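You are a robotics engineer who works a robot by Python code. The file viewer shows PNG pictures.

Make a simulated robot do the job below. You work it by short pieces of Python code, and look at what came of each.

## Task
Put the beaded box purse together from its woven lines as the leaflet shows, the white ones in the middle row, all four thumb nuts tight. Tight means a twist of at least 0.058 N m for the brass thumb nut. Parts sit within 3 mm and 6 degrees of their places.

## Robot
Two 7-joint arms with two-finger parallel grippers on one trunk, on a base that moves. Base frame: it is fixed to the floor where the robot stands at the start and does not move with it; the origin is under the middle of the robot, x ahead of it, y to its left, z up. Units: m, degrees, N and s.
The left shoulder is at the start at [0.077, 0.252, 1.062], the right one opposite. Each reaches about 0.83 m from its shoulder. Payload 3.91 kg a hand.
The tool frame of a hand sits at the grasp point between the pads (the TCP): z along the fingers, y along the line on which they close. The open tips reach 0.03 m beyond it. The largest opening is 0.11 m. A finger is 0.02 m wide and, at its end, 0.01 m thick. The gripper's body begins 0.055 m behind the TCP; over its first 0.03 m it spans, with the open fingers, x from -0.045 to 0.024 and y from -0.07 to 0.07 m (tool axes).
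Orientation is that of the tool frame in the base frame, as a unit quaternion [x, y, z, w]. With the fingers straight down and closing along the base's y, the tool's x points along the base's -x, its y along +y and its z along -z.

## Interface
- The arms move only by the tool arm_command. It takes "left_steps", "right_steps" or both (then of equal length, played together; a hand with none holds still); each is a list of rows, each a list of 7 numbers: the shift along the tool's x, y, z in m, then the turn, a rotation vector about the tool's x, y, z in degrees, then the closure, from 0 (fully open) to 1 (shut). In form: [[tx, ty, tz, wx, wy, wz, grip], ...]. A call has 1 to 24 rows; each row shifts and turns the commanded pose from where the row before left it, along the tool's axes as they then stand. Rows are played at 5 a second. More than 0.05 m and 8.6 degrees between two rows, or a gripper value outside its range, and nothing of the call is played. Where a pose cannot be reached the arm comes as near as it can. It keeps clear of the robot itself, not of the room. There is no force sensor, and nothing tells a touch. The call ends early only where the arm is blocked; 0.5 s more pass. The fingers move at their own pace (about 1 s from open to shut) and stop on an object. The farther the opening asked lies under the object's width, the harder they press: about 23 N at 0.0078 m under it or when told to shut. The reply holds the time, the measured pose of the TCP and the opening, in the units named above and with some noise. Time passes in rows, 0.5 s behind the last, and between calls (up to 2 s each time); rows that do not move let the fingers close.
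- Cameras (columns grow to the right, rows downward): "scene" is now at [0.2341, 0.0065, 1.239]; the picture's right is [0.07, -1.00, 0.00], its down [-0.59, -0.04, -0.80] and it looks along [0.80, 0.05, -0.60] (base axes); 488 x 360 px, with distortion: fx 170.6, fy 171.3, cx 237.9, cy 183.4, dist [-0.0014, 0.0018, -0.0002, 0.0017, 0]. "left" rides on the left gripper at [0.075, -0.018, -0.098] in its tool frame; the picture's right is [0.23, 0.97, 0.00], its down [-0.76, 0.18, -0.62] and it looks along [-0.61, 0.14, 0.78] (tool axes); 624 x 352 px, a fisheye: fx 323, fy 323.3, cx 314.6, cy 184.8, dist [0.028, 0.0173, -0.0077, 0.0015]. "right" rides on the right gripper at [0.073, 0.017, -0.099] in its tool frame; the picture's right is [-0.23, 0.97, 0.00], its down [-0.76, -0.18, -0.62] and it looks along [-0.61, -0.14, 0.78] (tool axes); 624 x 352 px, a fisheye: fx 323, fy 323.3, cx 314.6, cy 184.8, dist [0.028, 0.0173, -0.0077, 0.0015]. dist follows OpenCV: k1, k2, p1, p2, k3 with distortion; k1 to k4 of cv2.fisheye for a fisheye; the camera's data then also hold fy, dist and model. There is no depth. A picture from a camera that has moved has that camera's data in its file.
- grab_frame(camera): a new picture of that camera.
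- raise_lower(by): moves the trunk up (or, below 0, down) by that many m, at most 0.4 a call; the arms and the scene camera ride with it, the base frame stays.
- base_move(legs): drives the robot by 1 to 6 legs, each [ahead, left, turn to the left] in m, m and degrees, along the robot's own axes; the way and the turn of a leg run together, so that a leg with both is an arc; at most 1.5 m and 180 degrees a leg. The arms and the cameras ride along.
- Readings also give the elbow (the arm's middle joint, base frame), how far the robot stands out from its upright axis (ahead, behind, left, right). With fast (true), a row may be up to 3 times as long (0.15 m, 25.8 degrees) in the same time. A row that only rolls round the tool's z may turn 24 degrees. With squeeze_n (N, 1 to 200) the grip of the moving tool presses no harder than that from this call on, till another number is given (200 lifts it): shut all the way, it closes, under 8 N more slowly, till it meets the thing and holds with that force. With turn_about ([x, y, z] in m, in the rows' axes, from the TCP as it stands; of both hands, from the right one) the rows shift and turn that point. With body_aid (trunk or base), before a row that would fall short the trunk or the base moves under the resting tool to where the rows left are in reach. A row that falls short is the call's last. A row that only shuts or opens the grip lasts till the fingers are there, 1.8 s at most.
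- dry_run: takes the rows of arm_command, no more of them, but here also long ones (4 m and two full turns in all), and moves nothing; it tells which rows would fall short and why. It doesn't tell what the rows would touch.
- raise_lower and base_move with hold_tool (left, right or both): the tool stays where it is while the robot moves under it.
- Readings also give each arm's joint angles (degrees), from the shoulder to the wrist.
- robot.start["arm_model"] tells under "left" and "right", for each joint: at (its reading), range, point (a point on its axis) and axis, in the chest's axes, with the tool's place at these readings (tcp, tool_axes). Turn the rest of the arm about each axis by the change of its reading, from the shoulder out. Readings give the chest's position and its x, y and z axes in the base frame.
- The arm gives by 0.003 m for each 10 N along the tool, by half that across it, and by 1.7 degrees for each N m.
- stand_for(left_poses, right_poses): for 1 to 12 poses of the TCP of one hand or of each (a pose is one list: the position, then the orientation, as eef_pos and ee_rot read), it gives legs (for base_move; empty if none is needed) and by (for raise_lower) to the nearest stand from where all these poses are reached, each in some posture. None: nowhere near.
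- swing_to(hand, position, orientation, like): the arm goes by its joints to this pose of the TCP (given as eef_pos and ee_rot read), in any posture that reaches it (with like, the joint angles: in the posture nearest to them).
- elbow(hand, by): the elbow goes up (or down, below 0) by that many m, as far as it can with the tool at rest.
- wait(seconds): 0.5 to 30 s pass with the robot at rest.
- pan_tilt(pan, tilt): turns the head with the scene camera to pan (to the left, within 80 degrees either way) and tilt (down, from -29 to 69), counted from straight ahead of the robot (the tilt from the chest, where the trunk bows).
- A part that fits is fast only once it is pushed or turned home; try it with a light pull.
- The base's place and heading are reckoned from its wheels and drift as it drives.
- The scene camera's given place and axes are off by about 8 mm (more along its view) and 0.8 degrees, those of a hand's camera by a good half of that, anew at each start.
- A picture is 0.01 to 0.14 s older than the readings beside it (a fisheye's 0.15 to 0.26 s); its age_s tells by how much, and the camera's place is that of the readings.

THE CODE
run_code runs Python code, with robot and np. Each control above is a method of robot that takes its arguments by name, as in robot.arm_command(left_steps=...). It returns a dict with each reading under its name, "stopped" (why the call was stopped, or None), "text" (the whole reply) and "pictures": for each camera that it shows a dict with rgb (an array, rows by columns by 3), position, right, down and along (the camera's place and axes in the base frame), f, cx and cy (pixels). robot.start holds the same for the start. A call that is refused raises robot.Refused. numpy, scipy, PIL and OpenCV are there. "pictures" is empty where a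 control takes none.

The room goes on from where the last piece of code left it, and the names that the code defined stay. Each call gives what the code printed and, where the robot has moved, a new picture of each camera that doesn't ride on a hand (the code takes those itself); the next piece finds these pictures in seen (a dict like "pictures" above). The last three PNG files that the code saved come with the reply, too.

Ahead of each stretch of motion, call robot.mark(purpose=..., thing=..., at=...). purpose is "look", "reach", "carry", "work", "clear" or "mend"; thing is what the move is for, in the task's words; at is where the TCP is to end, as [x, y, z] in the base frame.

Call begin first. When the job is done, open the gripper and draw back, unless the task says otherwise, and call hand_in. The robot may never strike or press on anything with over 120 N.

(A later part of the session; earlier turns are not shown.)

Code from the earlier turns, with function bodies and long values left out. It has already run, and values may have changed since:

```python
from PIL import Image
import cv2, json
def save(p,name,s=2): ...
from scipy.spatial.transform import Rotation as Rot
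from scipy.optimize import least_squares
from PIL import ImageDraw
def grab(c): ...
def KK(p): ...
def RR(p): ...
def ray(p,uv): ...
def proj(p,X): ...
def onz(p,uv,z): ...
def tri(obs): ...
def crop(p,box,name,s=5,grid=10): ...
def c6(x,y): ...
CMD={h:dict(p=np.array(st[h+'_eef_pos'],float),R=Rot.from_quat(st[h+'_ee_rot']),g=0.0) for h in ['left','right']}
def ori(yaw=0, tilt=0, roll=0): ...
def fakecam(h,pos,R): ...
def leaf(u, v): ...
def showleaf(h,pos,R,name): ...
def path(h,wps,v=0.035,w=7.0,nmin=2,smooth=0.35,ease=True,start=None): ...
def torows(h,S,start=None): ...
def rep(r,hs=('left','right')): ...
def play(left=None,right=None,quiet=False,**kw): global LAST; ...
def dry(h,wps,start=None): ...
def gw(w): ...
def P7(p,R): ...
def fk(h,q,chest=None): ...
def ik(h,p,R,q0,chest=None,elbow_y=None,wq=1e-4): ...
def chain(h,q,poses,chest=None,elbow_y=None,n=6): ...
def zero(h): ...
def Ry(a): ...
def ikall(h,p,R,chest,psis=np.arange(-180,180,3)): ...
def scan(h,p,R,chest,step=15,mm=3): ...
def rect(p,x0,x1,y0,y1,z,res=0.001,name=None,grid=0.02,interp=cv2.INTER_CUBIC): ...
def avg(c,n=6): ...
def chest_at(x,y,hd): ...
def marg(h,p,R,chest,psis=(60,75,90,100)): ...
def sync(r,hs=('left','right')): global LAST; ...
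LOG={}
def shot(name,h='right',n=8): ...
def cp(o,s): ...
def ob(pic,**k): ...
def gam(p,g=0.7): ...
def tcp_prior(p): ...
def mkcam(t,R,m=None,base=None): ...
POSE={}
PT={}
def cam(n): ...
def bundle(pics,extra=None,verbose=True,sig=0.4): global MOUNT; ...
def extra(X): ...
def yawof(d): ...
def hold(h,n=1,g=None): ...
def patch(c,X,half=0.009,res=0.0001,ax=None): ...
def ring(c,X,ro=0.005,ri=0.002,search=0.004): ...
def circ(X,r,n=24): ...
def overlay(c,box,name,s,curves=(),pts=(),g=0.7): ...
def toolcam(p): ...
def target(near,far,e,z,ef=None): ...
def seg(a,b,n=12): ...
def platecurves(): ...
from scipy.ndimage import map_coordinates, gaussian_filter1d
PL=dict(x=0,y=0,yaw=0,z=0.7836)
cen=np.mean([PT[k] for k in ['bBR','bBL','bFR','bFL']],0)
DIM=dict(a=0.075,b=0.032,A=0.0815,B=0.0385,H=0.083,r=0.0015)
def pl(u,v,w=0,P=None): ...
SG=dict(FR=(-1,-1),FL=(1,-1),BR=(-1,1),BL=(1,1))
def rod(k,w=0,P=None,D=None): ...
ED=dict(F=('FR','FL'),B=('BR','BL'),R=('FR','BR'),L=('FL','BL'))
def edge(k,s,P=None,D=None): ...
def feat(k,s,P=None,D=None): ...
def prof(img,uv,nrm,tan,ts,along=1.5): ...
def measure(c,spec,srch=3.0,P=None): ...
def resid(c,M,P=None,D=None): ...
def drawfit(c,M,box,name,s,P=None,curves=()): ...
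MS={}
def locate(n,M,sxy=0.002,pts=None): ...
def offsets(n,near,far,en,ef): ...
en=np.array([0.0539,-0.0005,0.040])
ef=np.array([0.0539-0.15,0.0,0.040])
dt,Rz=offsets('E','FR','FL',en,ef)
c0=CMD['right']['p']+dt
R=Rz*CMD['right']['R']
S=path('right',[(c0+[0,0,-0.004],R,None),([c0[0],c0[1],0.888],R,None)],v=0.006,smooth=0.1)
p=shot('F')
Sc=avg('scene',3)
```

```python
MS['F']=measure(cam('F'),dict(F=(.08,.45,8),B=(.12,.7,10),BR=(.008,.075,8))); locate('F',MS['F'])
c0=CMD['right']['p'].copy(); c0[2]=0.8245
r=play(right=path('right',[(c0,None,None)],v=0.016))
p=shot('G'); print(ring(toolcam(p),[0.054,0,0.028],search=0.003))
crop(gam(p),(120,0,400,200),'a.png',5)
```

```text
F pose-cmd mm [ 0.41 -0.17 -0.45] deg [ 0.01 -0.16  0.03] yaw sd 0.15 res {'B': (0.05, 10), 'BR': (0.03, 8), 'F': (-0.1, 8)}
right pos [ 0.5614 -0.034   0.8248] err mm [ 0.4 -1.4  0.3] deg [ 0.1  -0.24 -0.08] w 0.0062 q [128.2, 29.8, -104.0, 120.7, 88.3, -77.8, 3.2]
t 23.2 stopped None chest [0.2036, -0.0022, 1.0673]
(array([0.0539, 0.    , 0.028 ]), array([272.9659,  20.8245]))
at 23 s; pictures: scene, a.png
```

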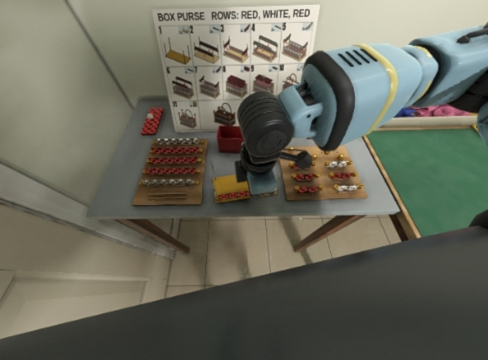

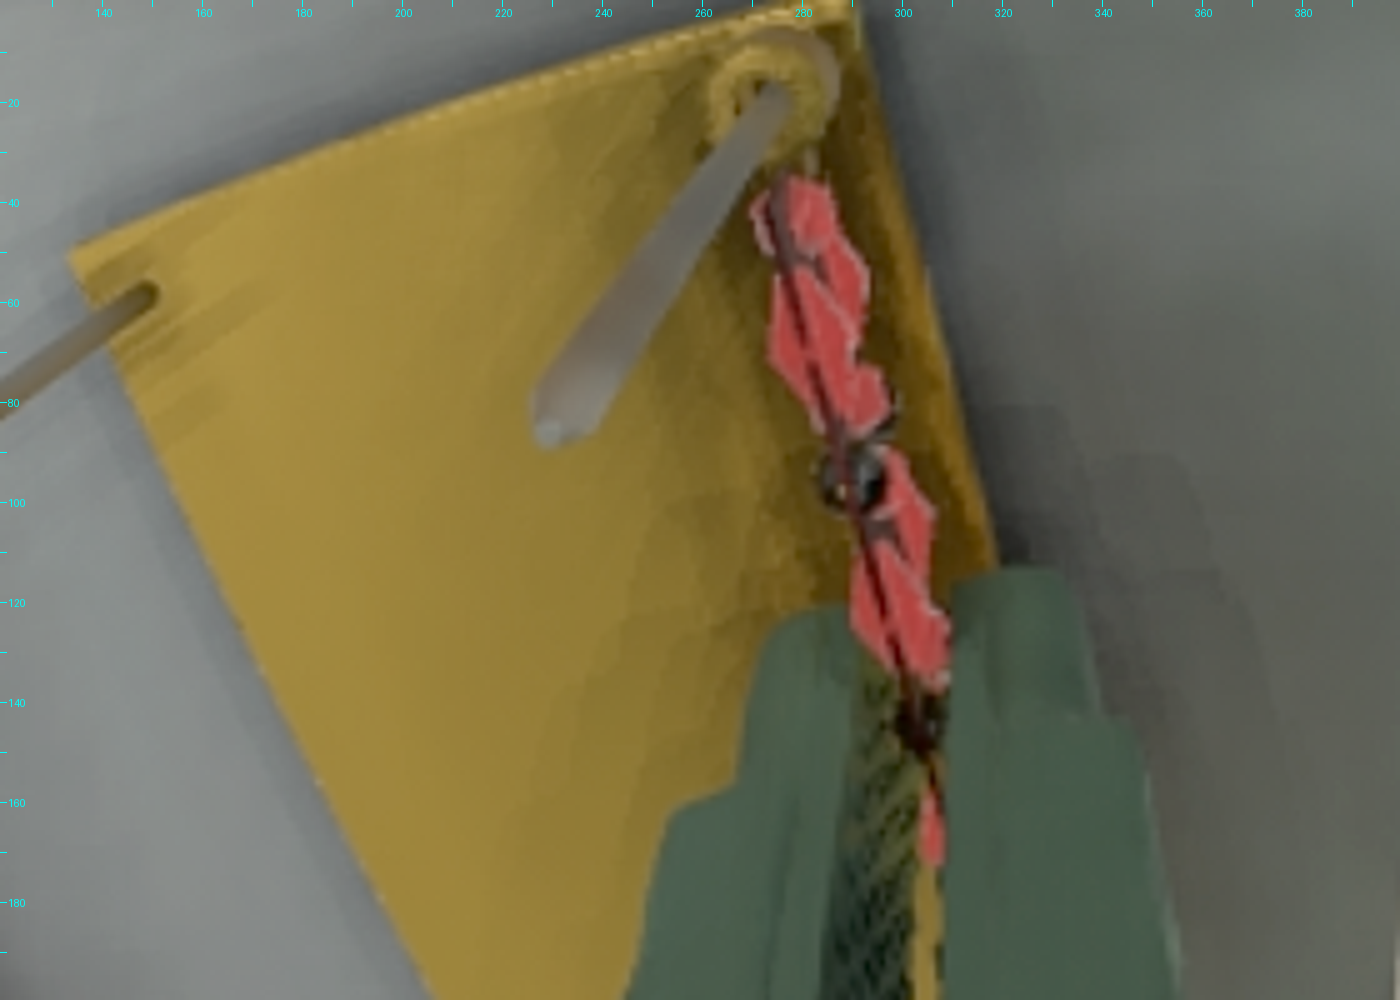

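```python
MS['G']=measure(cam('G'),dict(F=(.05,.3,6),B=(.08,.45,10),R=(.15,.9,6),BR=(.004,.05,8),FR=(.025,.075,6))); locate('G',MS['G'])
dL=PT['L1f']-PT['L1n']+PT['L2f']-PT['L2n']+PT['L5f']-PT['L5n']; dL[2]=0; dL/=np.linalg.norm(dL); ywL=yawof(dL)
def gpose(n,off=0.051):
    g=PT[n]+off*dL+[0.0003,0,0]; g[2]=0.825; return g
g=gpose('L3n'); c0=CMD['right']['p'].copy()
robot.mark(purpose='clear',thing='first red long line',at=(c0+[0,0,0.09]).tolist())
play(right=hold('right',1,gw(0.026)),quiet=True)
robot.mark(purpose='reach',thing='second red long line',at=g.tolist())
S=path('right',[(c0+[0,0,0.06],None,None),(c0+[0.005,0.025,0.095],None,None),([g[0]-0.005,g[1]-0.045,0.92],ori(ywL),None),(g+[0,0,0.05],None,None),(g,None,None)],v=0.03)
r=play(right=S)
p=shot('H'); save(gam(p),'a.png')
Y,uv=ring(toolcam(p),[0.051,0,0.028]); print('in hand',Y)
Sc=avg('scene',3); crop(gam(Sc),(195,135,305,215),'b.png',10)
```

```text
G pose-cmd mm [ 1.31 -0.16  0.43] deg [ 0.02 -0.18 -0.02] yaw sd 0.13 res {'B': (0.01, 10), 'BR': (-0.06, 8), 'FR': (0.01, 6), 'R': (0.78, 6)}
right pos [0.6382 0.1714 0.8237] err mm [ 0.6  1.8 -1.3] deg [-0.24 -0.08 -0.26] w 0.0262 q [125.1, -6.4, -101.8, 68.2, 96.8, -79.9, -4.8]
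t 27.0 stopped None chest [0.2037, -0.0021, 1.0673]
in hand [0.0523 0.0003 0.028 ]
scene pos sd mm [0. 0. 0.] img sd 0.5389550079425823
at 27 s; pictures: scene, a.png, b.png
```

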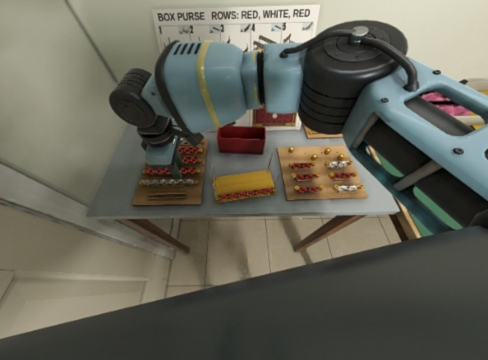

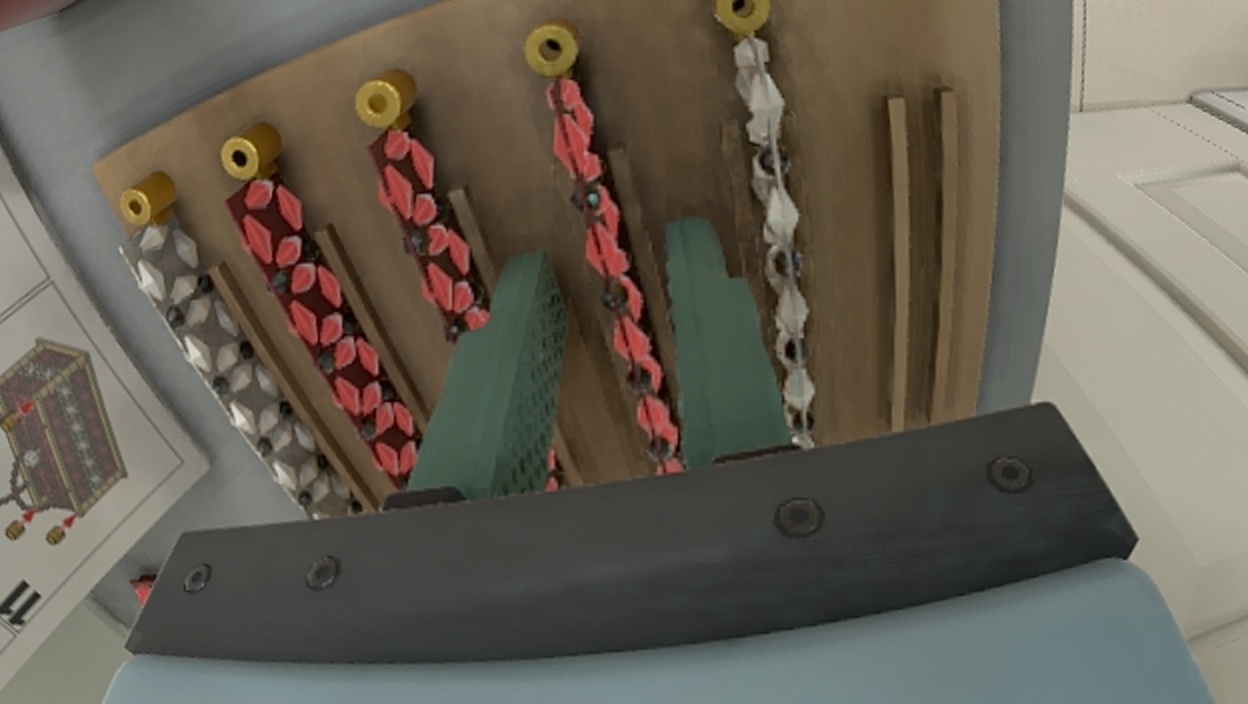

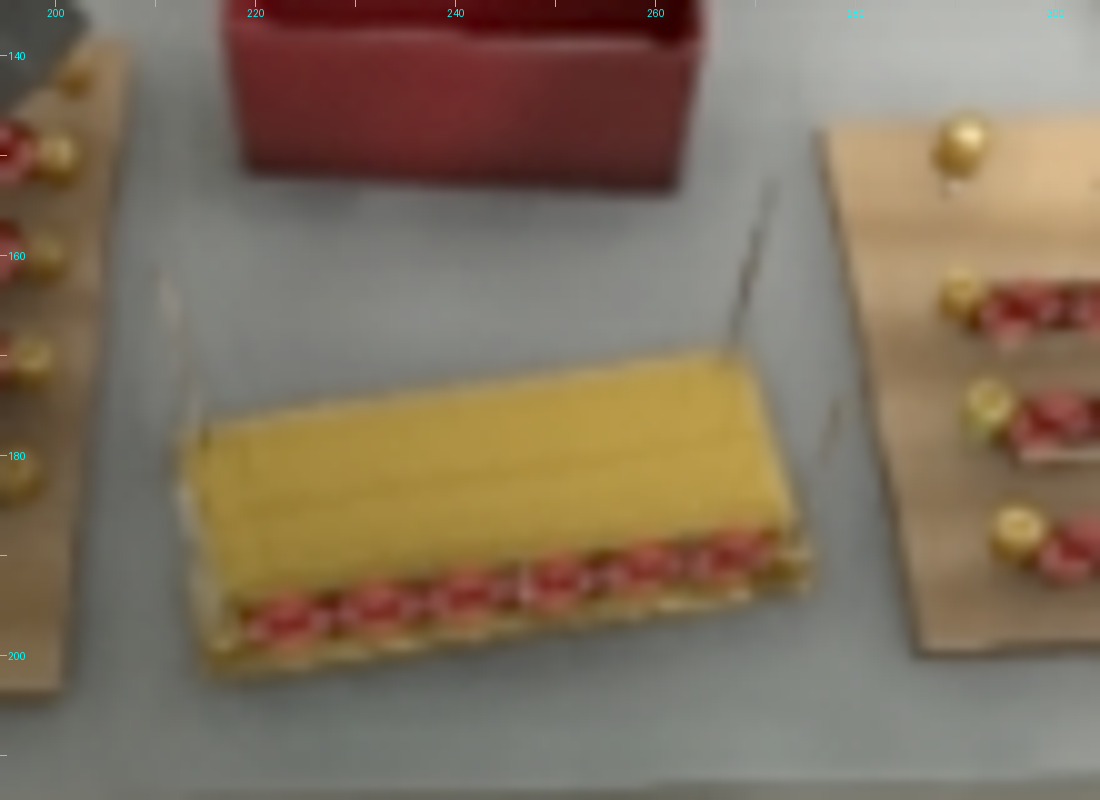

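```python
def inhand(n,name,others):
    c=cam(n); pts=[]
    for k in others+[name]:
        uv=proj(c,PT[k])[0]
        if 13<uv[1]<200 and 15<uv[0]<600: Y,uv=ring(c,PT[k]); pts.append((PT[k],uv,0.4))
    t,R=locate(n,[],pts=pts); e=R.inv().apply(PT[name]-t); print('eyelet top in hand',e); return e
def carry_long(near,far,e,thing,zend,zh=0.918):
    t,R=target(rod(near),rod(far),e,zh); c0=CMD['right']['p'].copy(); t=t+BIAS
    robot.mark(purpose='carry',thing=thing,at=[t[0],t[1],zend])
    S=path('right',[(c0+[0,0,0.035],None,None),(c0+[0,-0.012,0.095],None,None),([t[0]+0.1*(c0[0]-t[0]),t[1]+0.04,0.926],R,None),(t,R,None)],v=0.028)
    return play(right=S)
BIAS=np.array([-0.0005,0.0002,0])
e=inhand('H','L3n',['L4n','L5n','L6n'])
r=play(right=hold('right',1,1.0))
p=shot('H2'); e,uv=ring(toolcam(p),e); print(e)
assert 0.004<r['right_width']<0.009
carry_long('BR','BL',e*[1,0,1],'second red long line',0.8245)
p=shot('I'); e2,uv=ring(toolcam(p),e,search=0.0015); print(e2)
MS['I']=measure(cam('I'),dict(B=(.04,.55,10),BR=(.0,.05,6),FL=(.03,.075,6),R=(.9,.97,2)))
locate('I',MS['I']); drawfit(cam('I'),MS['I'],(230,0,470,230),'a.png',5)
```

```text
H pose-cmd mm [ 0.25  1.44 -0.93] deg [-0.14 -0.05 -0.24] yaw sd 0.12 res {}
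  pts [[-0.1, -0.0], [0.2, -0.0], [-0.0, -0.0], [-0.1, 0.1]]
eyelet top in hand [0.0524 0.0003 0.0273]
right pos [0.6381 0.1713 0.8239] err mm [ 0.5  1.7 -1.1] deg [-0.24 -0.08 -0.26] w 0.006 q [125.1, -6.4, -101.8, 68.1, 96.8, -79.9, -4.9]
t 27.5 stopped None chest [0.2036, -0.0022, 1.0673]
[ 0.0522 -0.0004  0.0273]
right pos [ 0.6257 -0.0262  0.9188] err mm [ 0.5 -0.3  0.8] deg [ 0.26 -0.23 -0.15] w 0.0061 q [135.2, 29.4, -96.3, 107.4, 100.3, -86.5, -10.2]
t 30.3 stopped None chest [0.2036, -0.002, 1.0674]
[0.0515 0.0009 0.0273]
I pose-cmd mm [ 0.89 -0.12  0.64] deg [ 0.06 -0.1   0.21] yaw sd 0.18 res {'B': (0.13, 5), 'BR': (-0.07, 3), 'FL': (-0.15, 4)}
at 30 s; pictures: scene, a.png
```

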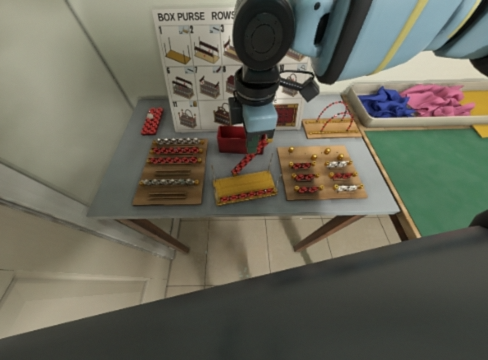

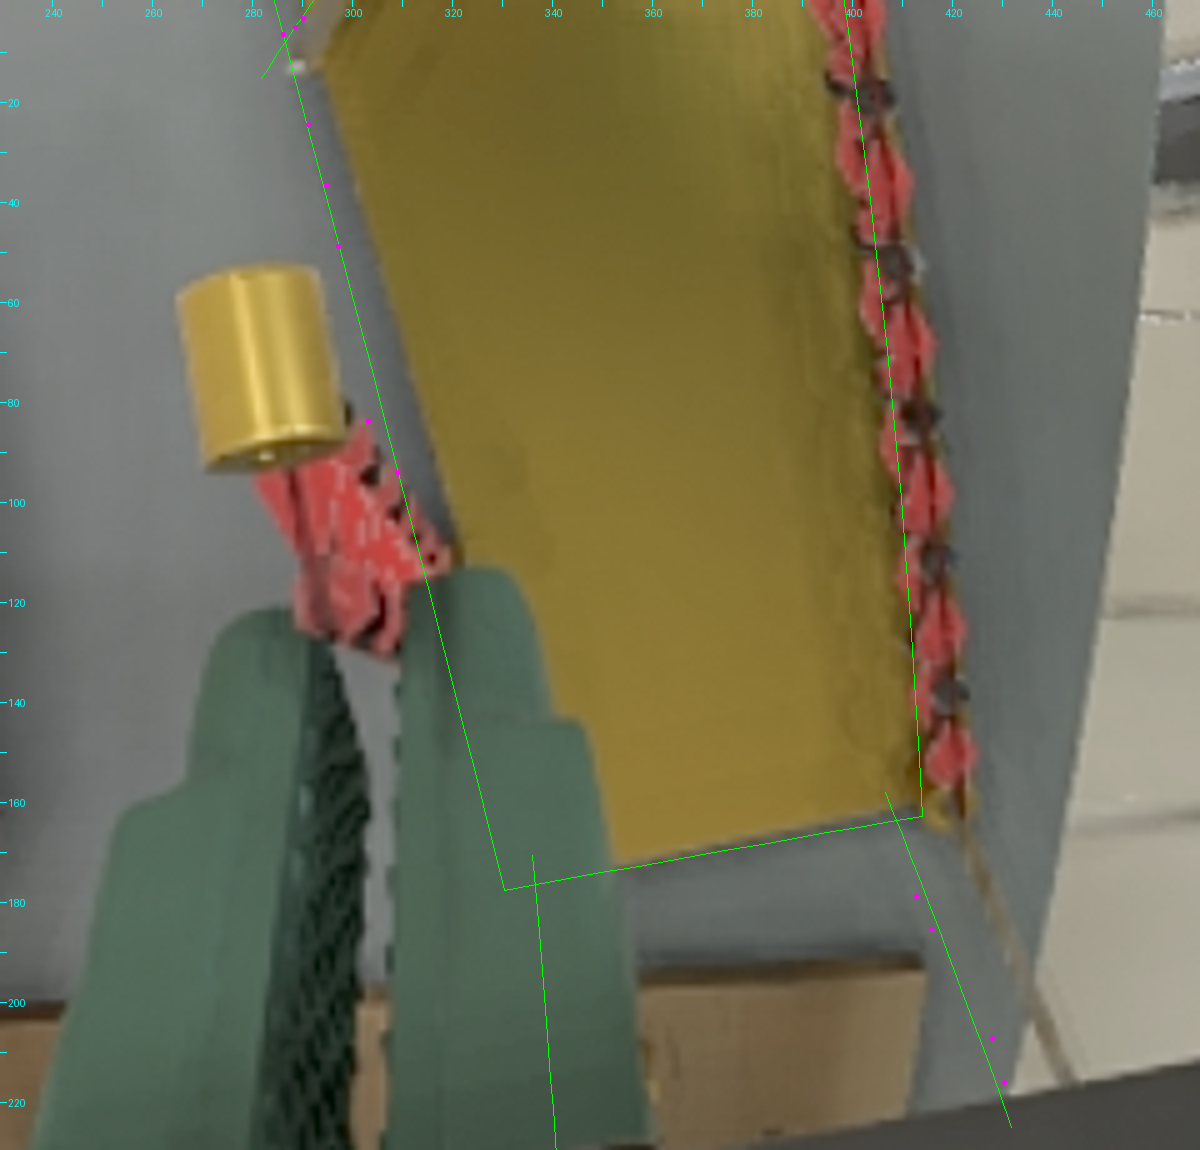

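```python
Sc=avg('scene',4); crop(gam(Sc),(190,115,310,215),'a.png',10); save(gam(LOG['I']),'b.png'); crop(gam(LOG['H2']),(220,0,380,200),'c.png',5)
print(Sc['position'])
```

```text
scene pos sd mm [0. 0. 0.] img sd 0.6042535277781954
[0.3527 0.0091 1.199 ]
at 30 s; pictures: a.png, b.png, c.png
```

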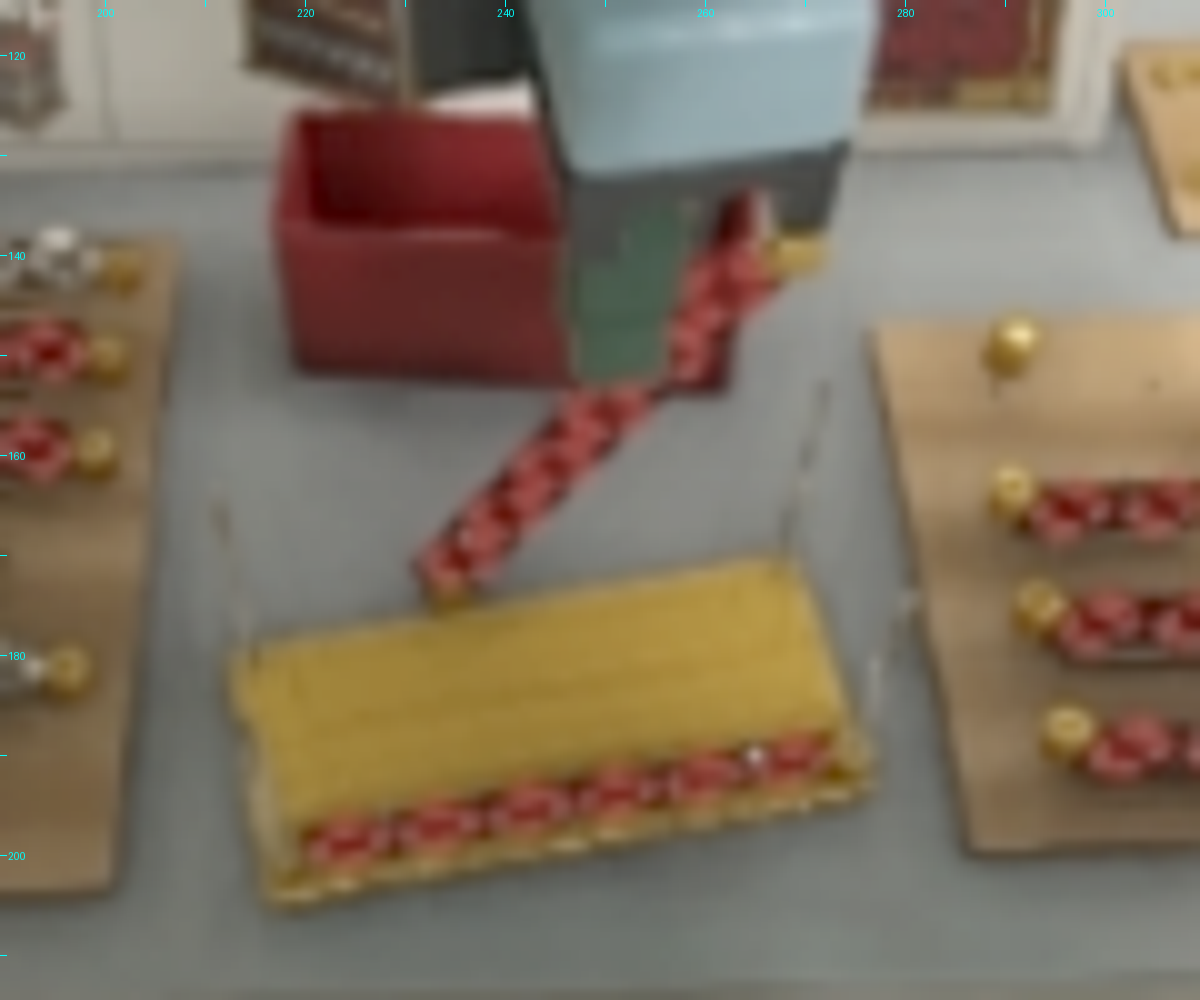

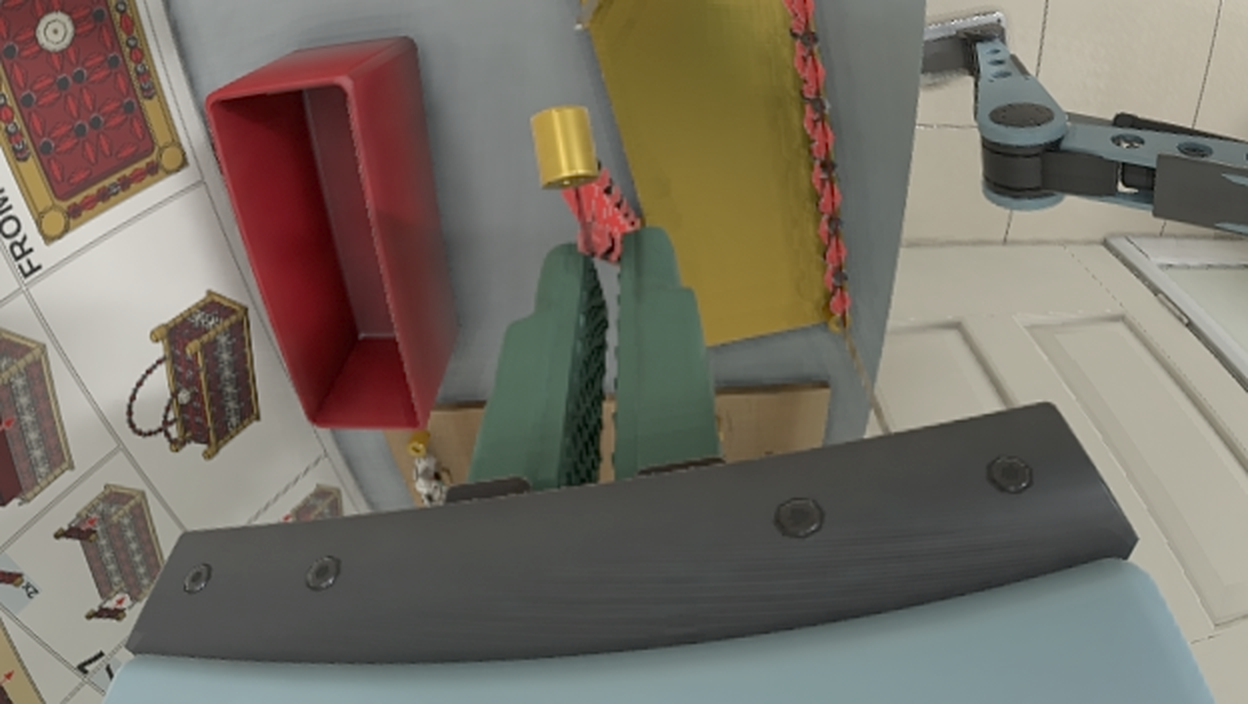

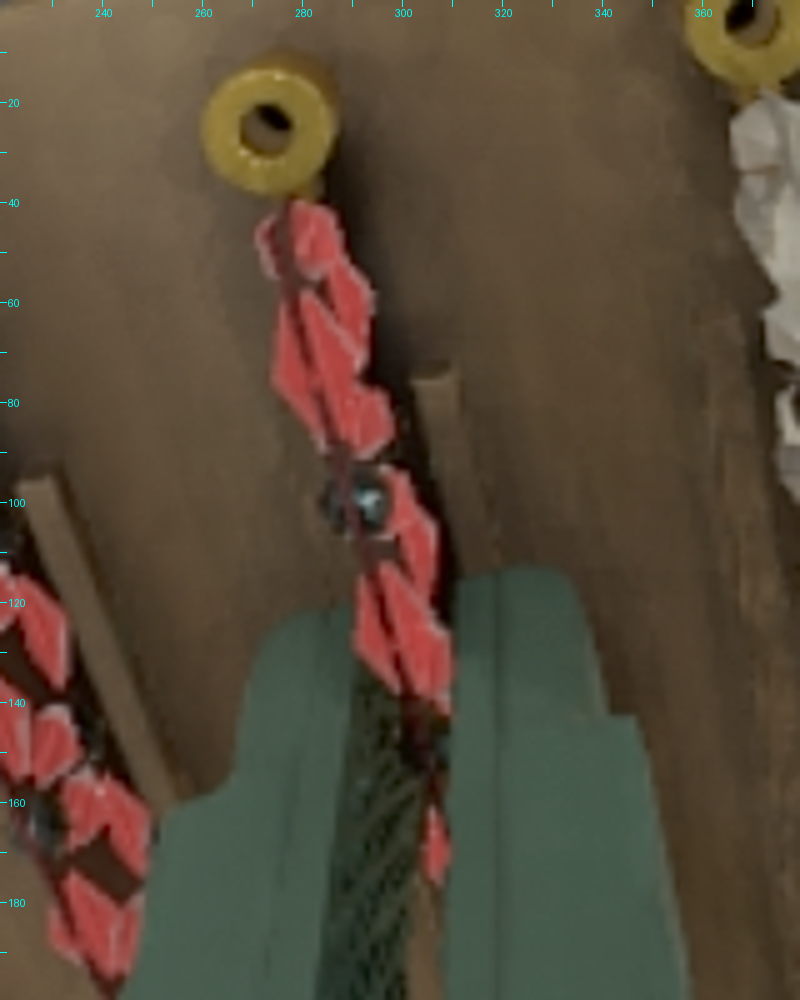

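```python
def side(c,X0,d,name=None,u0=-0.01,u1=0.16,z0=-0.016,z1=0.018,res=0.00012,off=0):
    us=np.arange(u0,u1,res); zs=np.arange(z1,z0,-res); nrm=np.array([-d[1],d[0],0])
    P=X0+off*nrm+us[None,:,None]*d+zs[:,None,None]*np.array([0,0,1.])
    uv=proj(c,P.reshape(-1,3)).astype(np.float32).reshape(len(zs),len(us),2)
    im=Image.fromarray(cv2.remap(gam(c)['rgb'],uv[...,0],uv[...,1],cv2.INTER_CUBIC)); dr=ImageDraw.Draw(im)
    for u in np.arange(0,u1,0.01): x=(u-u0)/res; dr.line([x,0,x,10],fill='cyan'); dr.text((x+2,10),str(int(round(u*1e3))),fill='cyan')
    for z in np.arange(-0.012,0.013,0.004): y=(z1-z)/res; dr.line([0,y,10,y],fill='cyan'); dr.text((12,y-5),str(int(round(z*1e3+12))),fill='cyan')
    return im
ims=[side(cam('H'),PT['L5n'],dL),side(cam('C'),PT['L4n'],dL),side(cam('B'),PT['L5n'],dL),side(cam('H'),PT['L6n'],dL)]
W=Image.new('RGB',(ims[0].width,sum(i.height for i in ims)))
for k,i in enumerate(ims): W.paste(i,(0,k*i.height))
W.save('a.png')
# top view of the held line in the tool frame
for n,nm in (('H2','b.png'),):
    tc=toolcam(LOG[n]); rect(tc,-0.03,0.065,-0.02,0.02,0.019,0.0001,nm,0.005)
crop(gam(LOG['H']),(420,30,500,230),'c.png',5)
```

```text
at 30 s; pictures: a.png, b.png, c.png
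```

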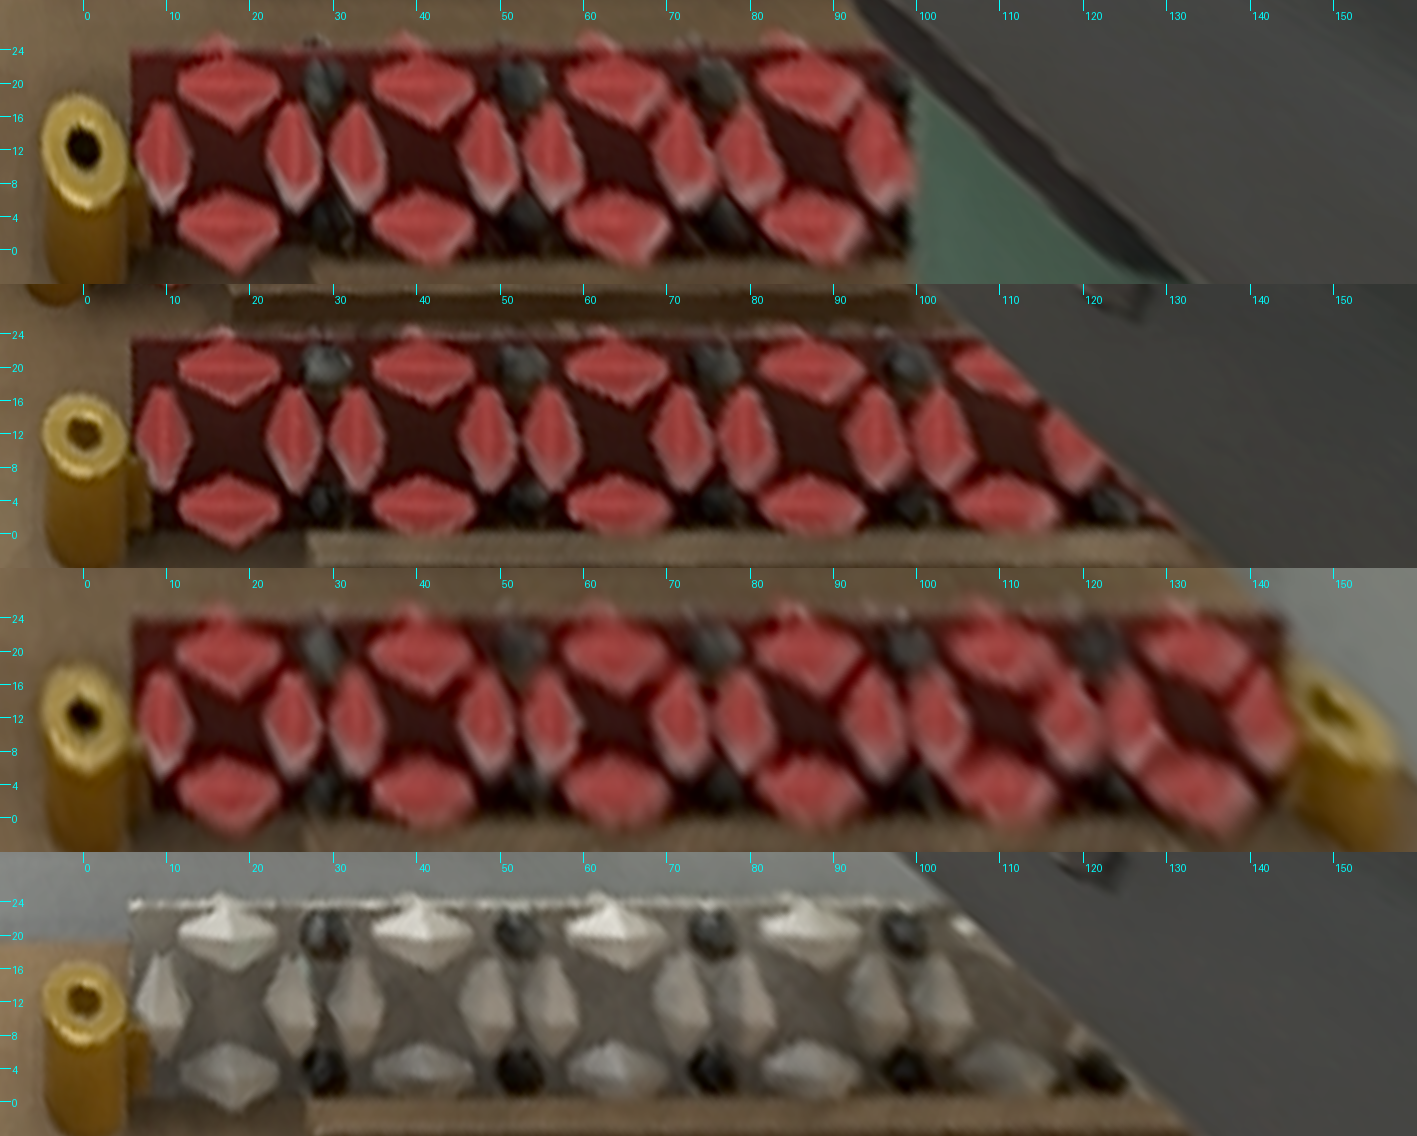

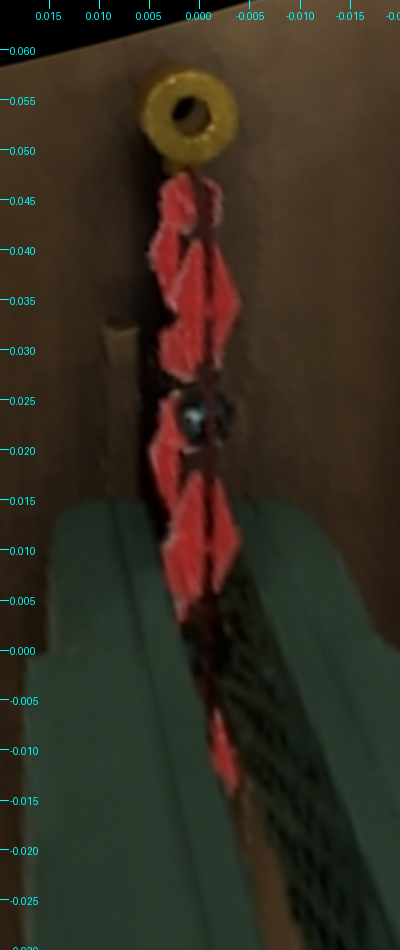

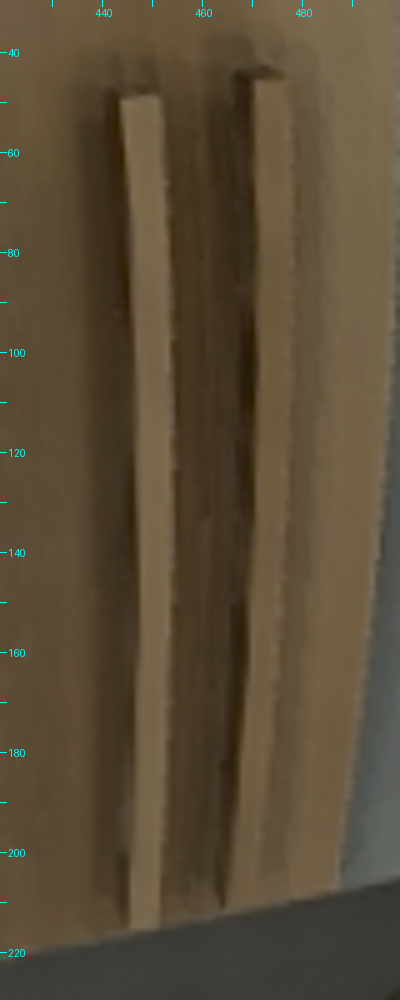

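```python
tc=toolcam(LOG['I'])
def ony(c,uv,y):
    d=ray(c,uv); t=(y-c['position'][1])/d[:,1]; return c['position']+d*t[:,None]
def line_pts(ang,dx,dz,uvw):
    # line coords: u from near eyelet toward far, w height above bottom, v lateral. ang: far end down
    uvw=np.array(uvw,float).reshape(-1,3); a=np.radians(ang)
    x=-uvw[:,0]; z=-uvw[:,2]
    return np.c_[dx+x*np.cos(a)+z*np.sin(a), uvw[:,1]-0.0003, dz-x*np.sin(a)+z*np.cos(a)]
def tube(u,w): return [[u+.0051*np.cos(t),.0051*np.sin(t),w] for t in np.linspace(0,6.283,25)]
im=crop(gam(tc),(250,40,340,140),'a.png',11)
print(ony(tc,[(283.1,90.7),(279,57)],-0.0003))
# scene view: far eyelet and near eyelet, in the tool's mid plane
t,R=tcp_prior(LOG['I']); a=cp((190,115),10)
for q in (a(795,255),a(450,598),a(415,570),a(745,195)):
    d=ray(Sc,q)[0]; n=R.apply([0,1,0]); s=((t-Sc['position'])@n)/(d@n); print(R.inv().apply(Sc['position']+s*d-t))
for q in (a(620,382),):
    d=ray(Sc,q)[0]; n=R.apply([0,1,0]); s=((t+0.013*n-Sc['position'])@n)/(d@n); print('tip',R.inv().apply(Sc['position']+s*d-t))
c=cp((420,30),5)
for z in (0.7849,0.787,0.789,0.791):
    print(z,onz(cam('H'),[c(141,96),c(272,78)],z)[:,:2]-PT['L1n'][:2])
```

```text
[[ 0.0317 -0.0003  0.0087]
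 [ 0.0412 -0.0003  0.0201]]
[ 0.0467 -0.      0.0086]
[-0.035  -0.      0.1323]
[-0.0446 -0.      0.1156]
[ 0.0321  0.     -0.012 ]
tip [0.0048 0.013  0.0297]
0.7849 [[ 0.0051  0.0266]
 [-0.0078  0.0268]]
0.787 [[ 0.0058  0.0259]
 [-0.0069  0.0261]]
0.789 [[ 0.0065  0.0252]
 [-0.006   0.0254]]
0.791 [[ 0.0072  0.0246]
 [-0.0051  0.0248]]
at 30 s; pictures: a.png
```

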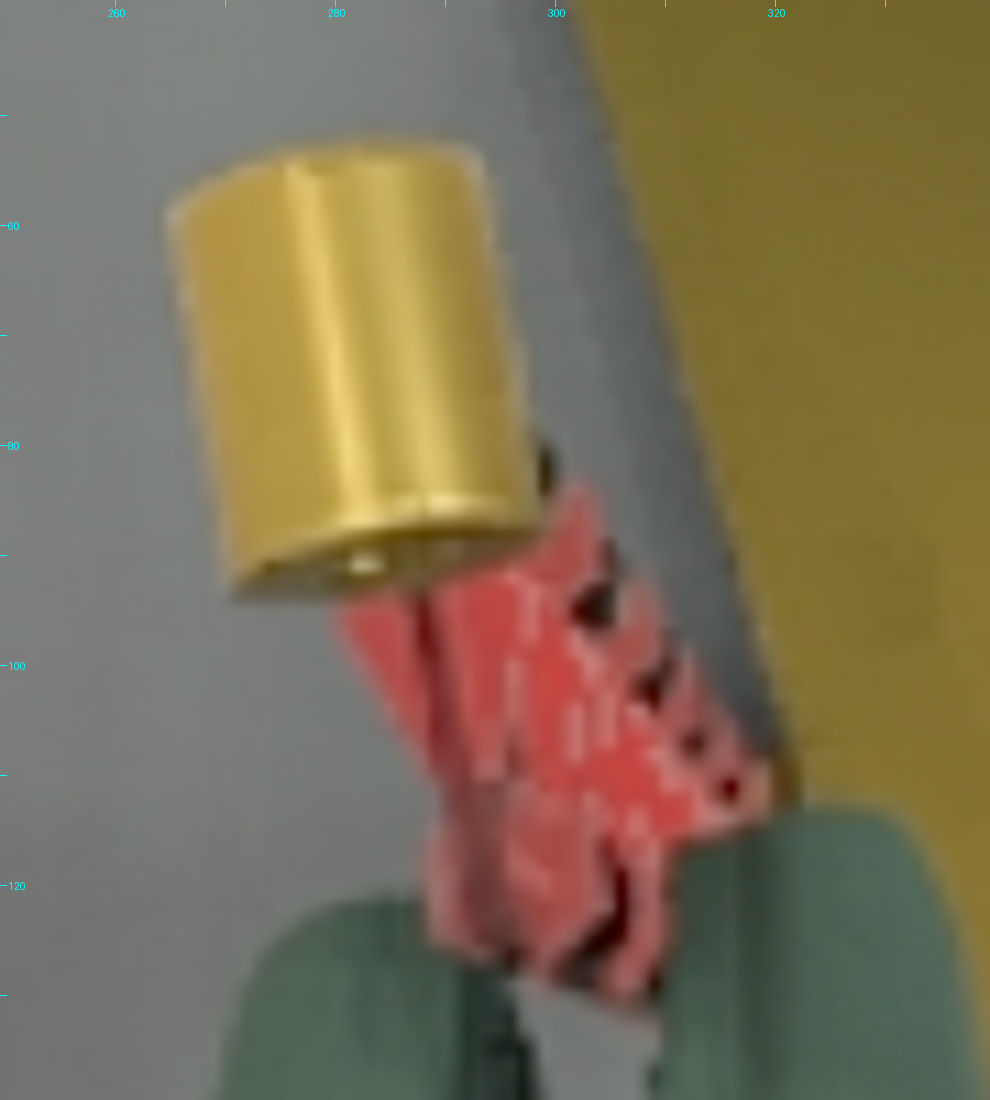

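```python
a=cp((250,40),11)
obs=[([0,0,.012],a(385,553),.5),([0,.0051,.012],a(540,522),.5),([0,-.0051,.012],a(228,596),.5),([0,.0051,0],a(482,160),.8),([0,-.0051,0],a(168,212),.8),
     ([.029,.002,.0035],a(545,470),1.5),([.052,.002,.0035],a(595,603),1),([.075,.002,.0035],a(652,685),1),([.098,.002,.0035],a(694,742),1),([.121,.002,.0035],a(729,790),1)]
def f(x): return np.concatenate([(proj(tc,line_pts(*x,o[0]))[0]-o[1])/o[2] for o in obs])
s=least_squares(f,[56,0.04,0.01],x_scale=[1,1e-3,1e-3]); print(s.x,np.round(s.fun,1),np.sqrt(np.diag(np.linalg.inv(s.jac.T@s.jac))))
ang,dx,dz=s.x; c_,s_=np.cos(np.radians(ang)),np.sin(np.radians(ang)); Rm=np.array([[c_,s_],[-s_,c_]])
print('pivot',np.linalg.solve(np.eye(2)-Rm,np.array([dx,dz])-Rm@[0.0522,0.0393]))
t,R=tcp_prior(LOG['I'])
low=line_pts(*s.x,[[.155,0,0],[.144,0,.024]]); print('low tool',low,'world',t+R.apply(low))
# pad corners in line coordinates
for px,pz in ((.01,.03),(-.01,.03),(0.01,0.0),(-.01,0.0),(0,0.02)):
    q=Rm.T@(np.array([px,pz])-[dx,dz]); print((px,pz),'u,w',np.round(-q*1e3,1))
```

```text
[56.3162  0.0414  0.0171] [-1.5 -0.1 -2.1 -0.8 -0.  -1.4 -2.2  1.7 -0.1  4.1  0.   0.7  3.3 -1.4  4.  -1.6  4.9 -1.   5.5 -0.6] [0.2167 0.0002 0.0005]
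pivot [0.026  0.0383]
low tool [[-0.0446 -0.0003  0.1461]
 [-0.0585 -0.0003  0.1236]] world [[0.6206 0.0185 0.7727]
 [0.6188 0.0322 0.7952]]
(0.01, 0.03) u,w [28.1 18.9]
(-0.01, 0.03) u,w [39.2 35.6]
(0.01, 0.0) u,w [ 3.2 35.6]
(-0.01, 0.0) u,w [14.3 52.2]
(0, 0.02) u,w [25.4 32.8]
at 30 s; pictures: none, as the robot has not moved
```

```python
t,R=tcp_prior(LOG['I'])
def lp2(x,uvw):
    P=line_pts(x[0],x[1],x[2],uvw); o=np.array([0.01,0,0.028])
    return o+Rot.from_rotvec(np.radians([x[3],0,x[4]])).apply(P-o)
def f(x):
    low=t+R.apply(lp2(x,[[.155,0,0]])[0])
    return np.r_[np.concatenate([(proj(tc,lp2(x,o[0]))[0]-o[1])/o[2] for o in obs]),(low[2]-0.780)/0.002,x[3]/2,x[4]/2]
s=least_squares(f,[56,0.04,0.01,0,0],x_scale=[1,1e-3,1e-3,1,1]); print(s.x,np.round(s.fun,1)); XI=s.x
print('low',t+R.apply(lp2(s.x,[[.155,0,0]])[0]))
ang,dx,dz=s.x[:3]; c_,s_=np.cos(np.radians(ang)),np.sin(np.radians(ang)); Rm=np.array([[c_,s_],[-s_,c_]])
for px,pz in ((.01,.03),(-.01,.03),(0.01,0.02)):
    q=Rm.T@(np.array([px,pz])-[dx,dz]); print((px,pz),'u,w',np.round(-q*1e3,1))
POSE.pop('I')
rect(gam(cam('I')),0.52,0.80,-0.13,0.13,0.780,0.0003,'a.png',0.02)
rect(gam(cam('A')),0.52,0.80,-0.13,0.13,0.780,0.0003,'b.png',0.02)
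```

```text
[56.6539  0.0437  0.0103  1.5673  1.9694] [-0.1  0.5  1.3  0.  -0.8 -1.1  0.  -0.5 -0.5  1.6 -0.8  0.8  0.6 -0.8  0.2 -0.6  0.2  0.2 -0.   0.6 -0.5  0.8  1. ]
low [0.6258 0.0159 0.7791]
(0.01, 0.03) u,w [35.  17.3]
(-0.01, 0.03) u,w [46. 34.]
(0.01, 0.02) u,w [26.6 22.8]
at 30 s; pictures: a.png, b.png
```

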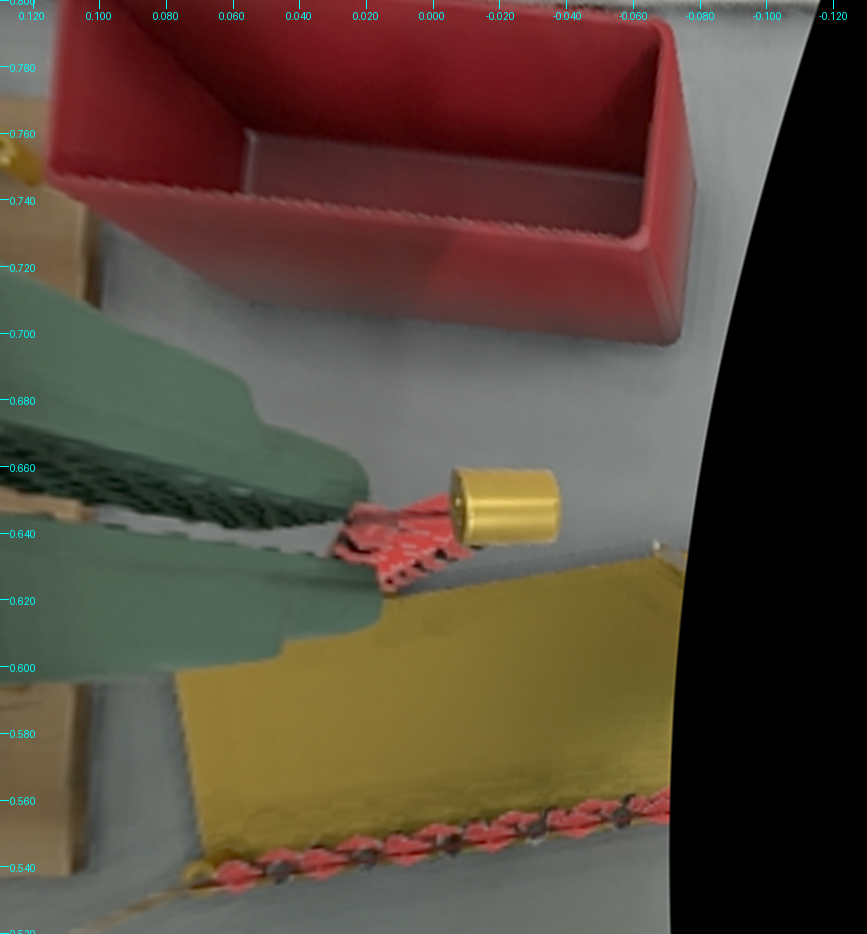

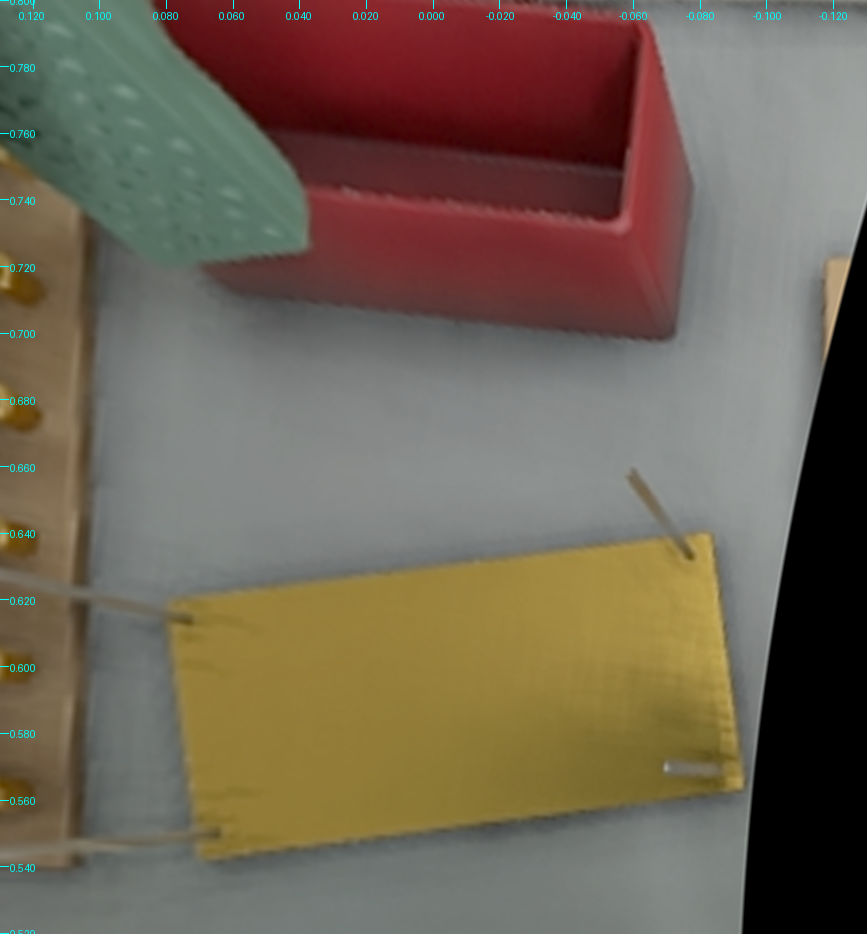

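```python
c0=CMD['right']['p'].copy(); R=ori(93); Lp=0.124; th0=np.radians(66.7)
base=c0+[0.039,-0.002,0.0]
def arc(th,push=0):
    th=np.radians(th); dh=Lp*(np.cos(th)-np.cos(th0))-push
    return base+[dh*np.sin(np.radians(3)),-dh,Lp*(np.sin(th)-np.sin(th0))]
robot.mark(purpose='mend',thing='second red long line, turned in the grip',at=arc(10,0.052).tolist())
S=path('right',[(base,R,None)]+[(arc(a),R,None) for a in (60,53,46,39,32)],v=0.012,smooth=0.3)
r=play(right=S)
p=shot('J'); save(gam(p),'a.png'); Sc=avg('scene',3); crop(gam(Sc),(190,115,310,215),'b.png',8)
```

```text
right pos [ 0.668  -0.0839  0.8705] err mm [0.8 0.1 0.7] deg [ 0.09 -0.24  0.08] w 0.0062 q [131.5, 37.3, -100.2, 105.5, 95.3, -83.3, -16.1]
t 33.1 stopped None chest [0.2035, -0.0032, 1.0655]
scene pos sd mm [0. 0. 0.] img sd 0.5397581787643401
at 33 s; pictures: scene, a.png, b.png
```

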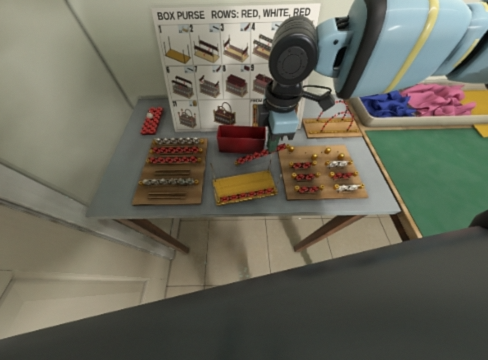

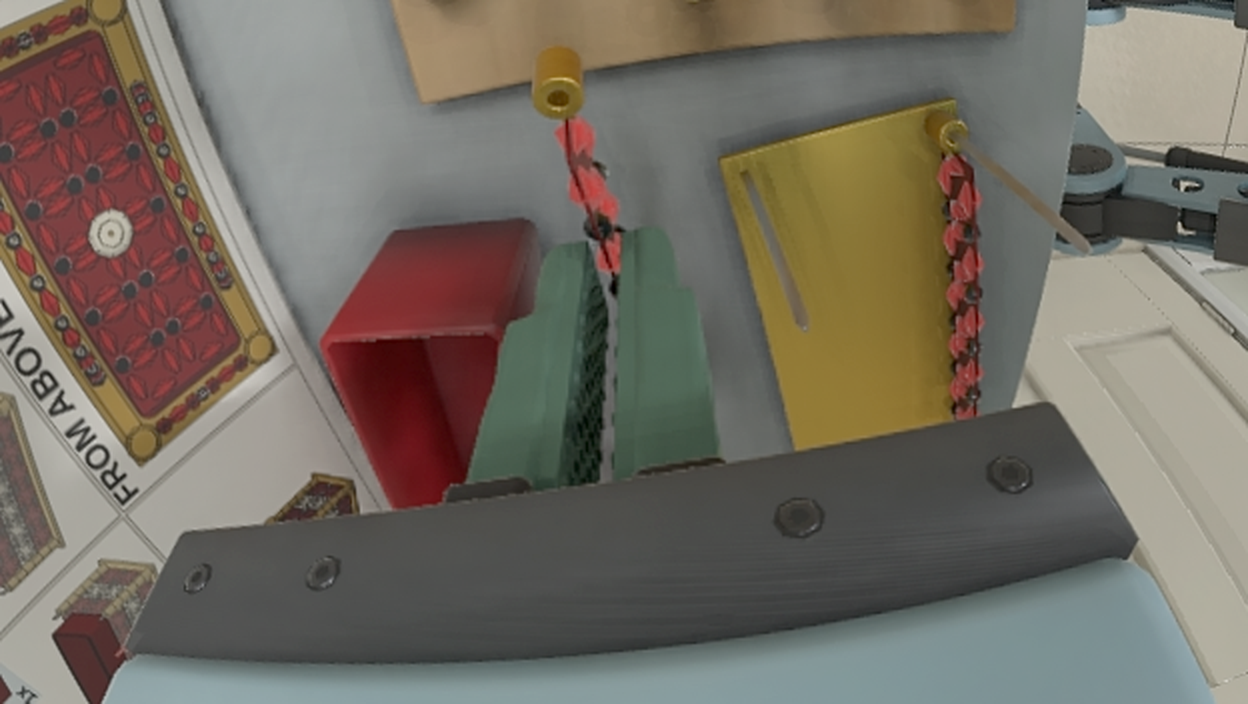

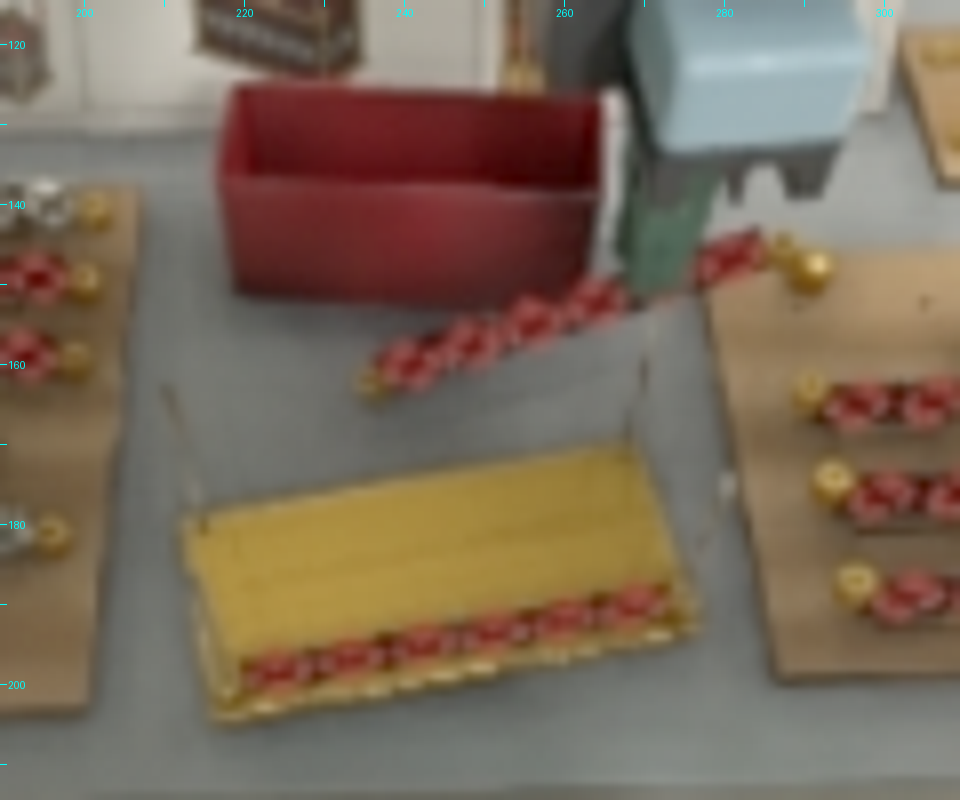

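```python
S=path('right',[(arc(22,0.042),None,None),(arc(16,0.052),None,None),(arc(10.5,0.053),None,None)],v=0.012,smooth=0.3)
r=play(right=S)
p=shot('K'); save(gam(p),'a.png'); Sc=avg('scene',3); crop(gam(Sc),(190,115,310,215),'b.png',8)
t,R=tcp_prior(p); zt=t[2]-0.792
print(zt,ring(toolcam(p),[0.040,0,zt],search=0.008))
```

```text
right pos [ 0.6655 -0.047   0.8298] err mm [0.2 0.8 3.1] deg [ 0.17 -0.16  0.24] w 0.0061 q [128.1, 30.9, -102.5, 102.0, 92.3, -79.4, -13.0]
t 34.6 stopped None chest [0.2033, -0.0025, 1.0644]
scene pos sd mm [0. 0. 0.] img sd 0.5384393532974155
0.036947251301061024 (array([0.0435, 0.0002, 0.0369]), array([282.7747,  40.682 ]))
at 35 s; pictures: scene, a.png, b.png
```

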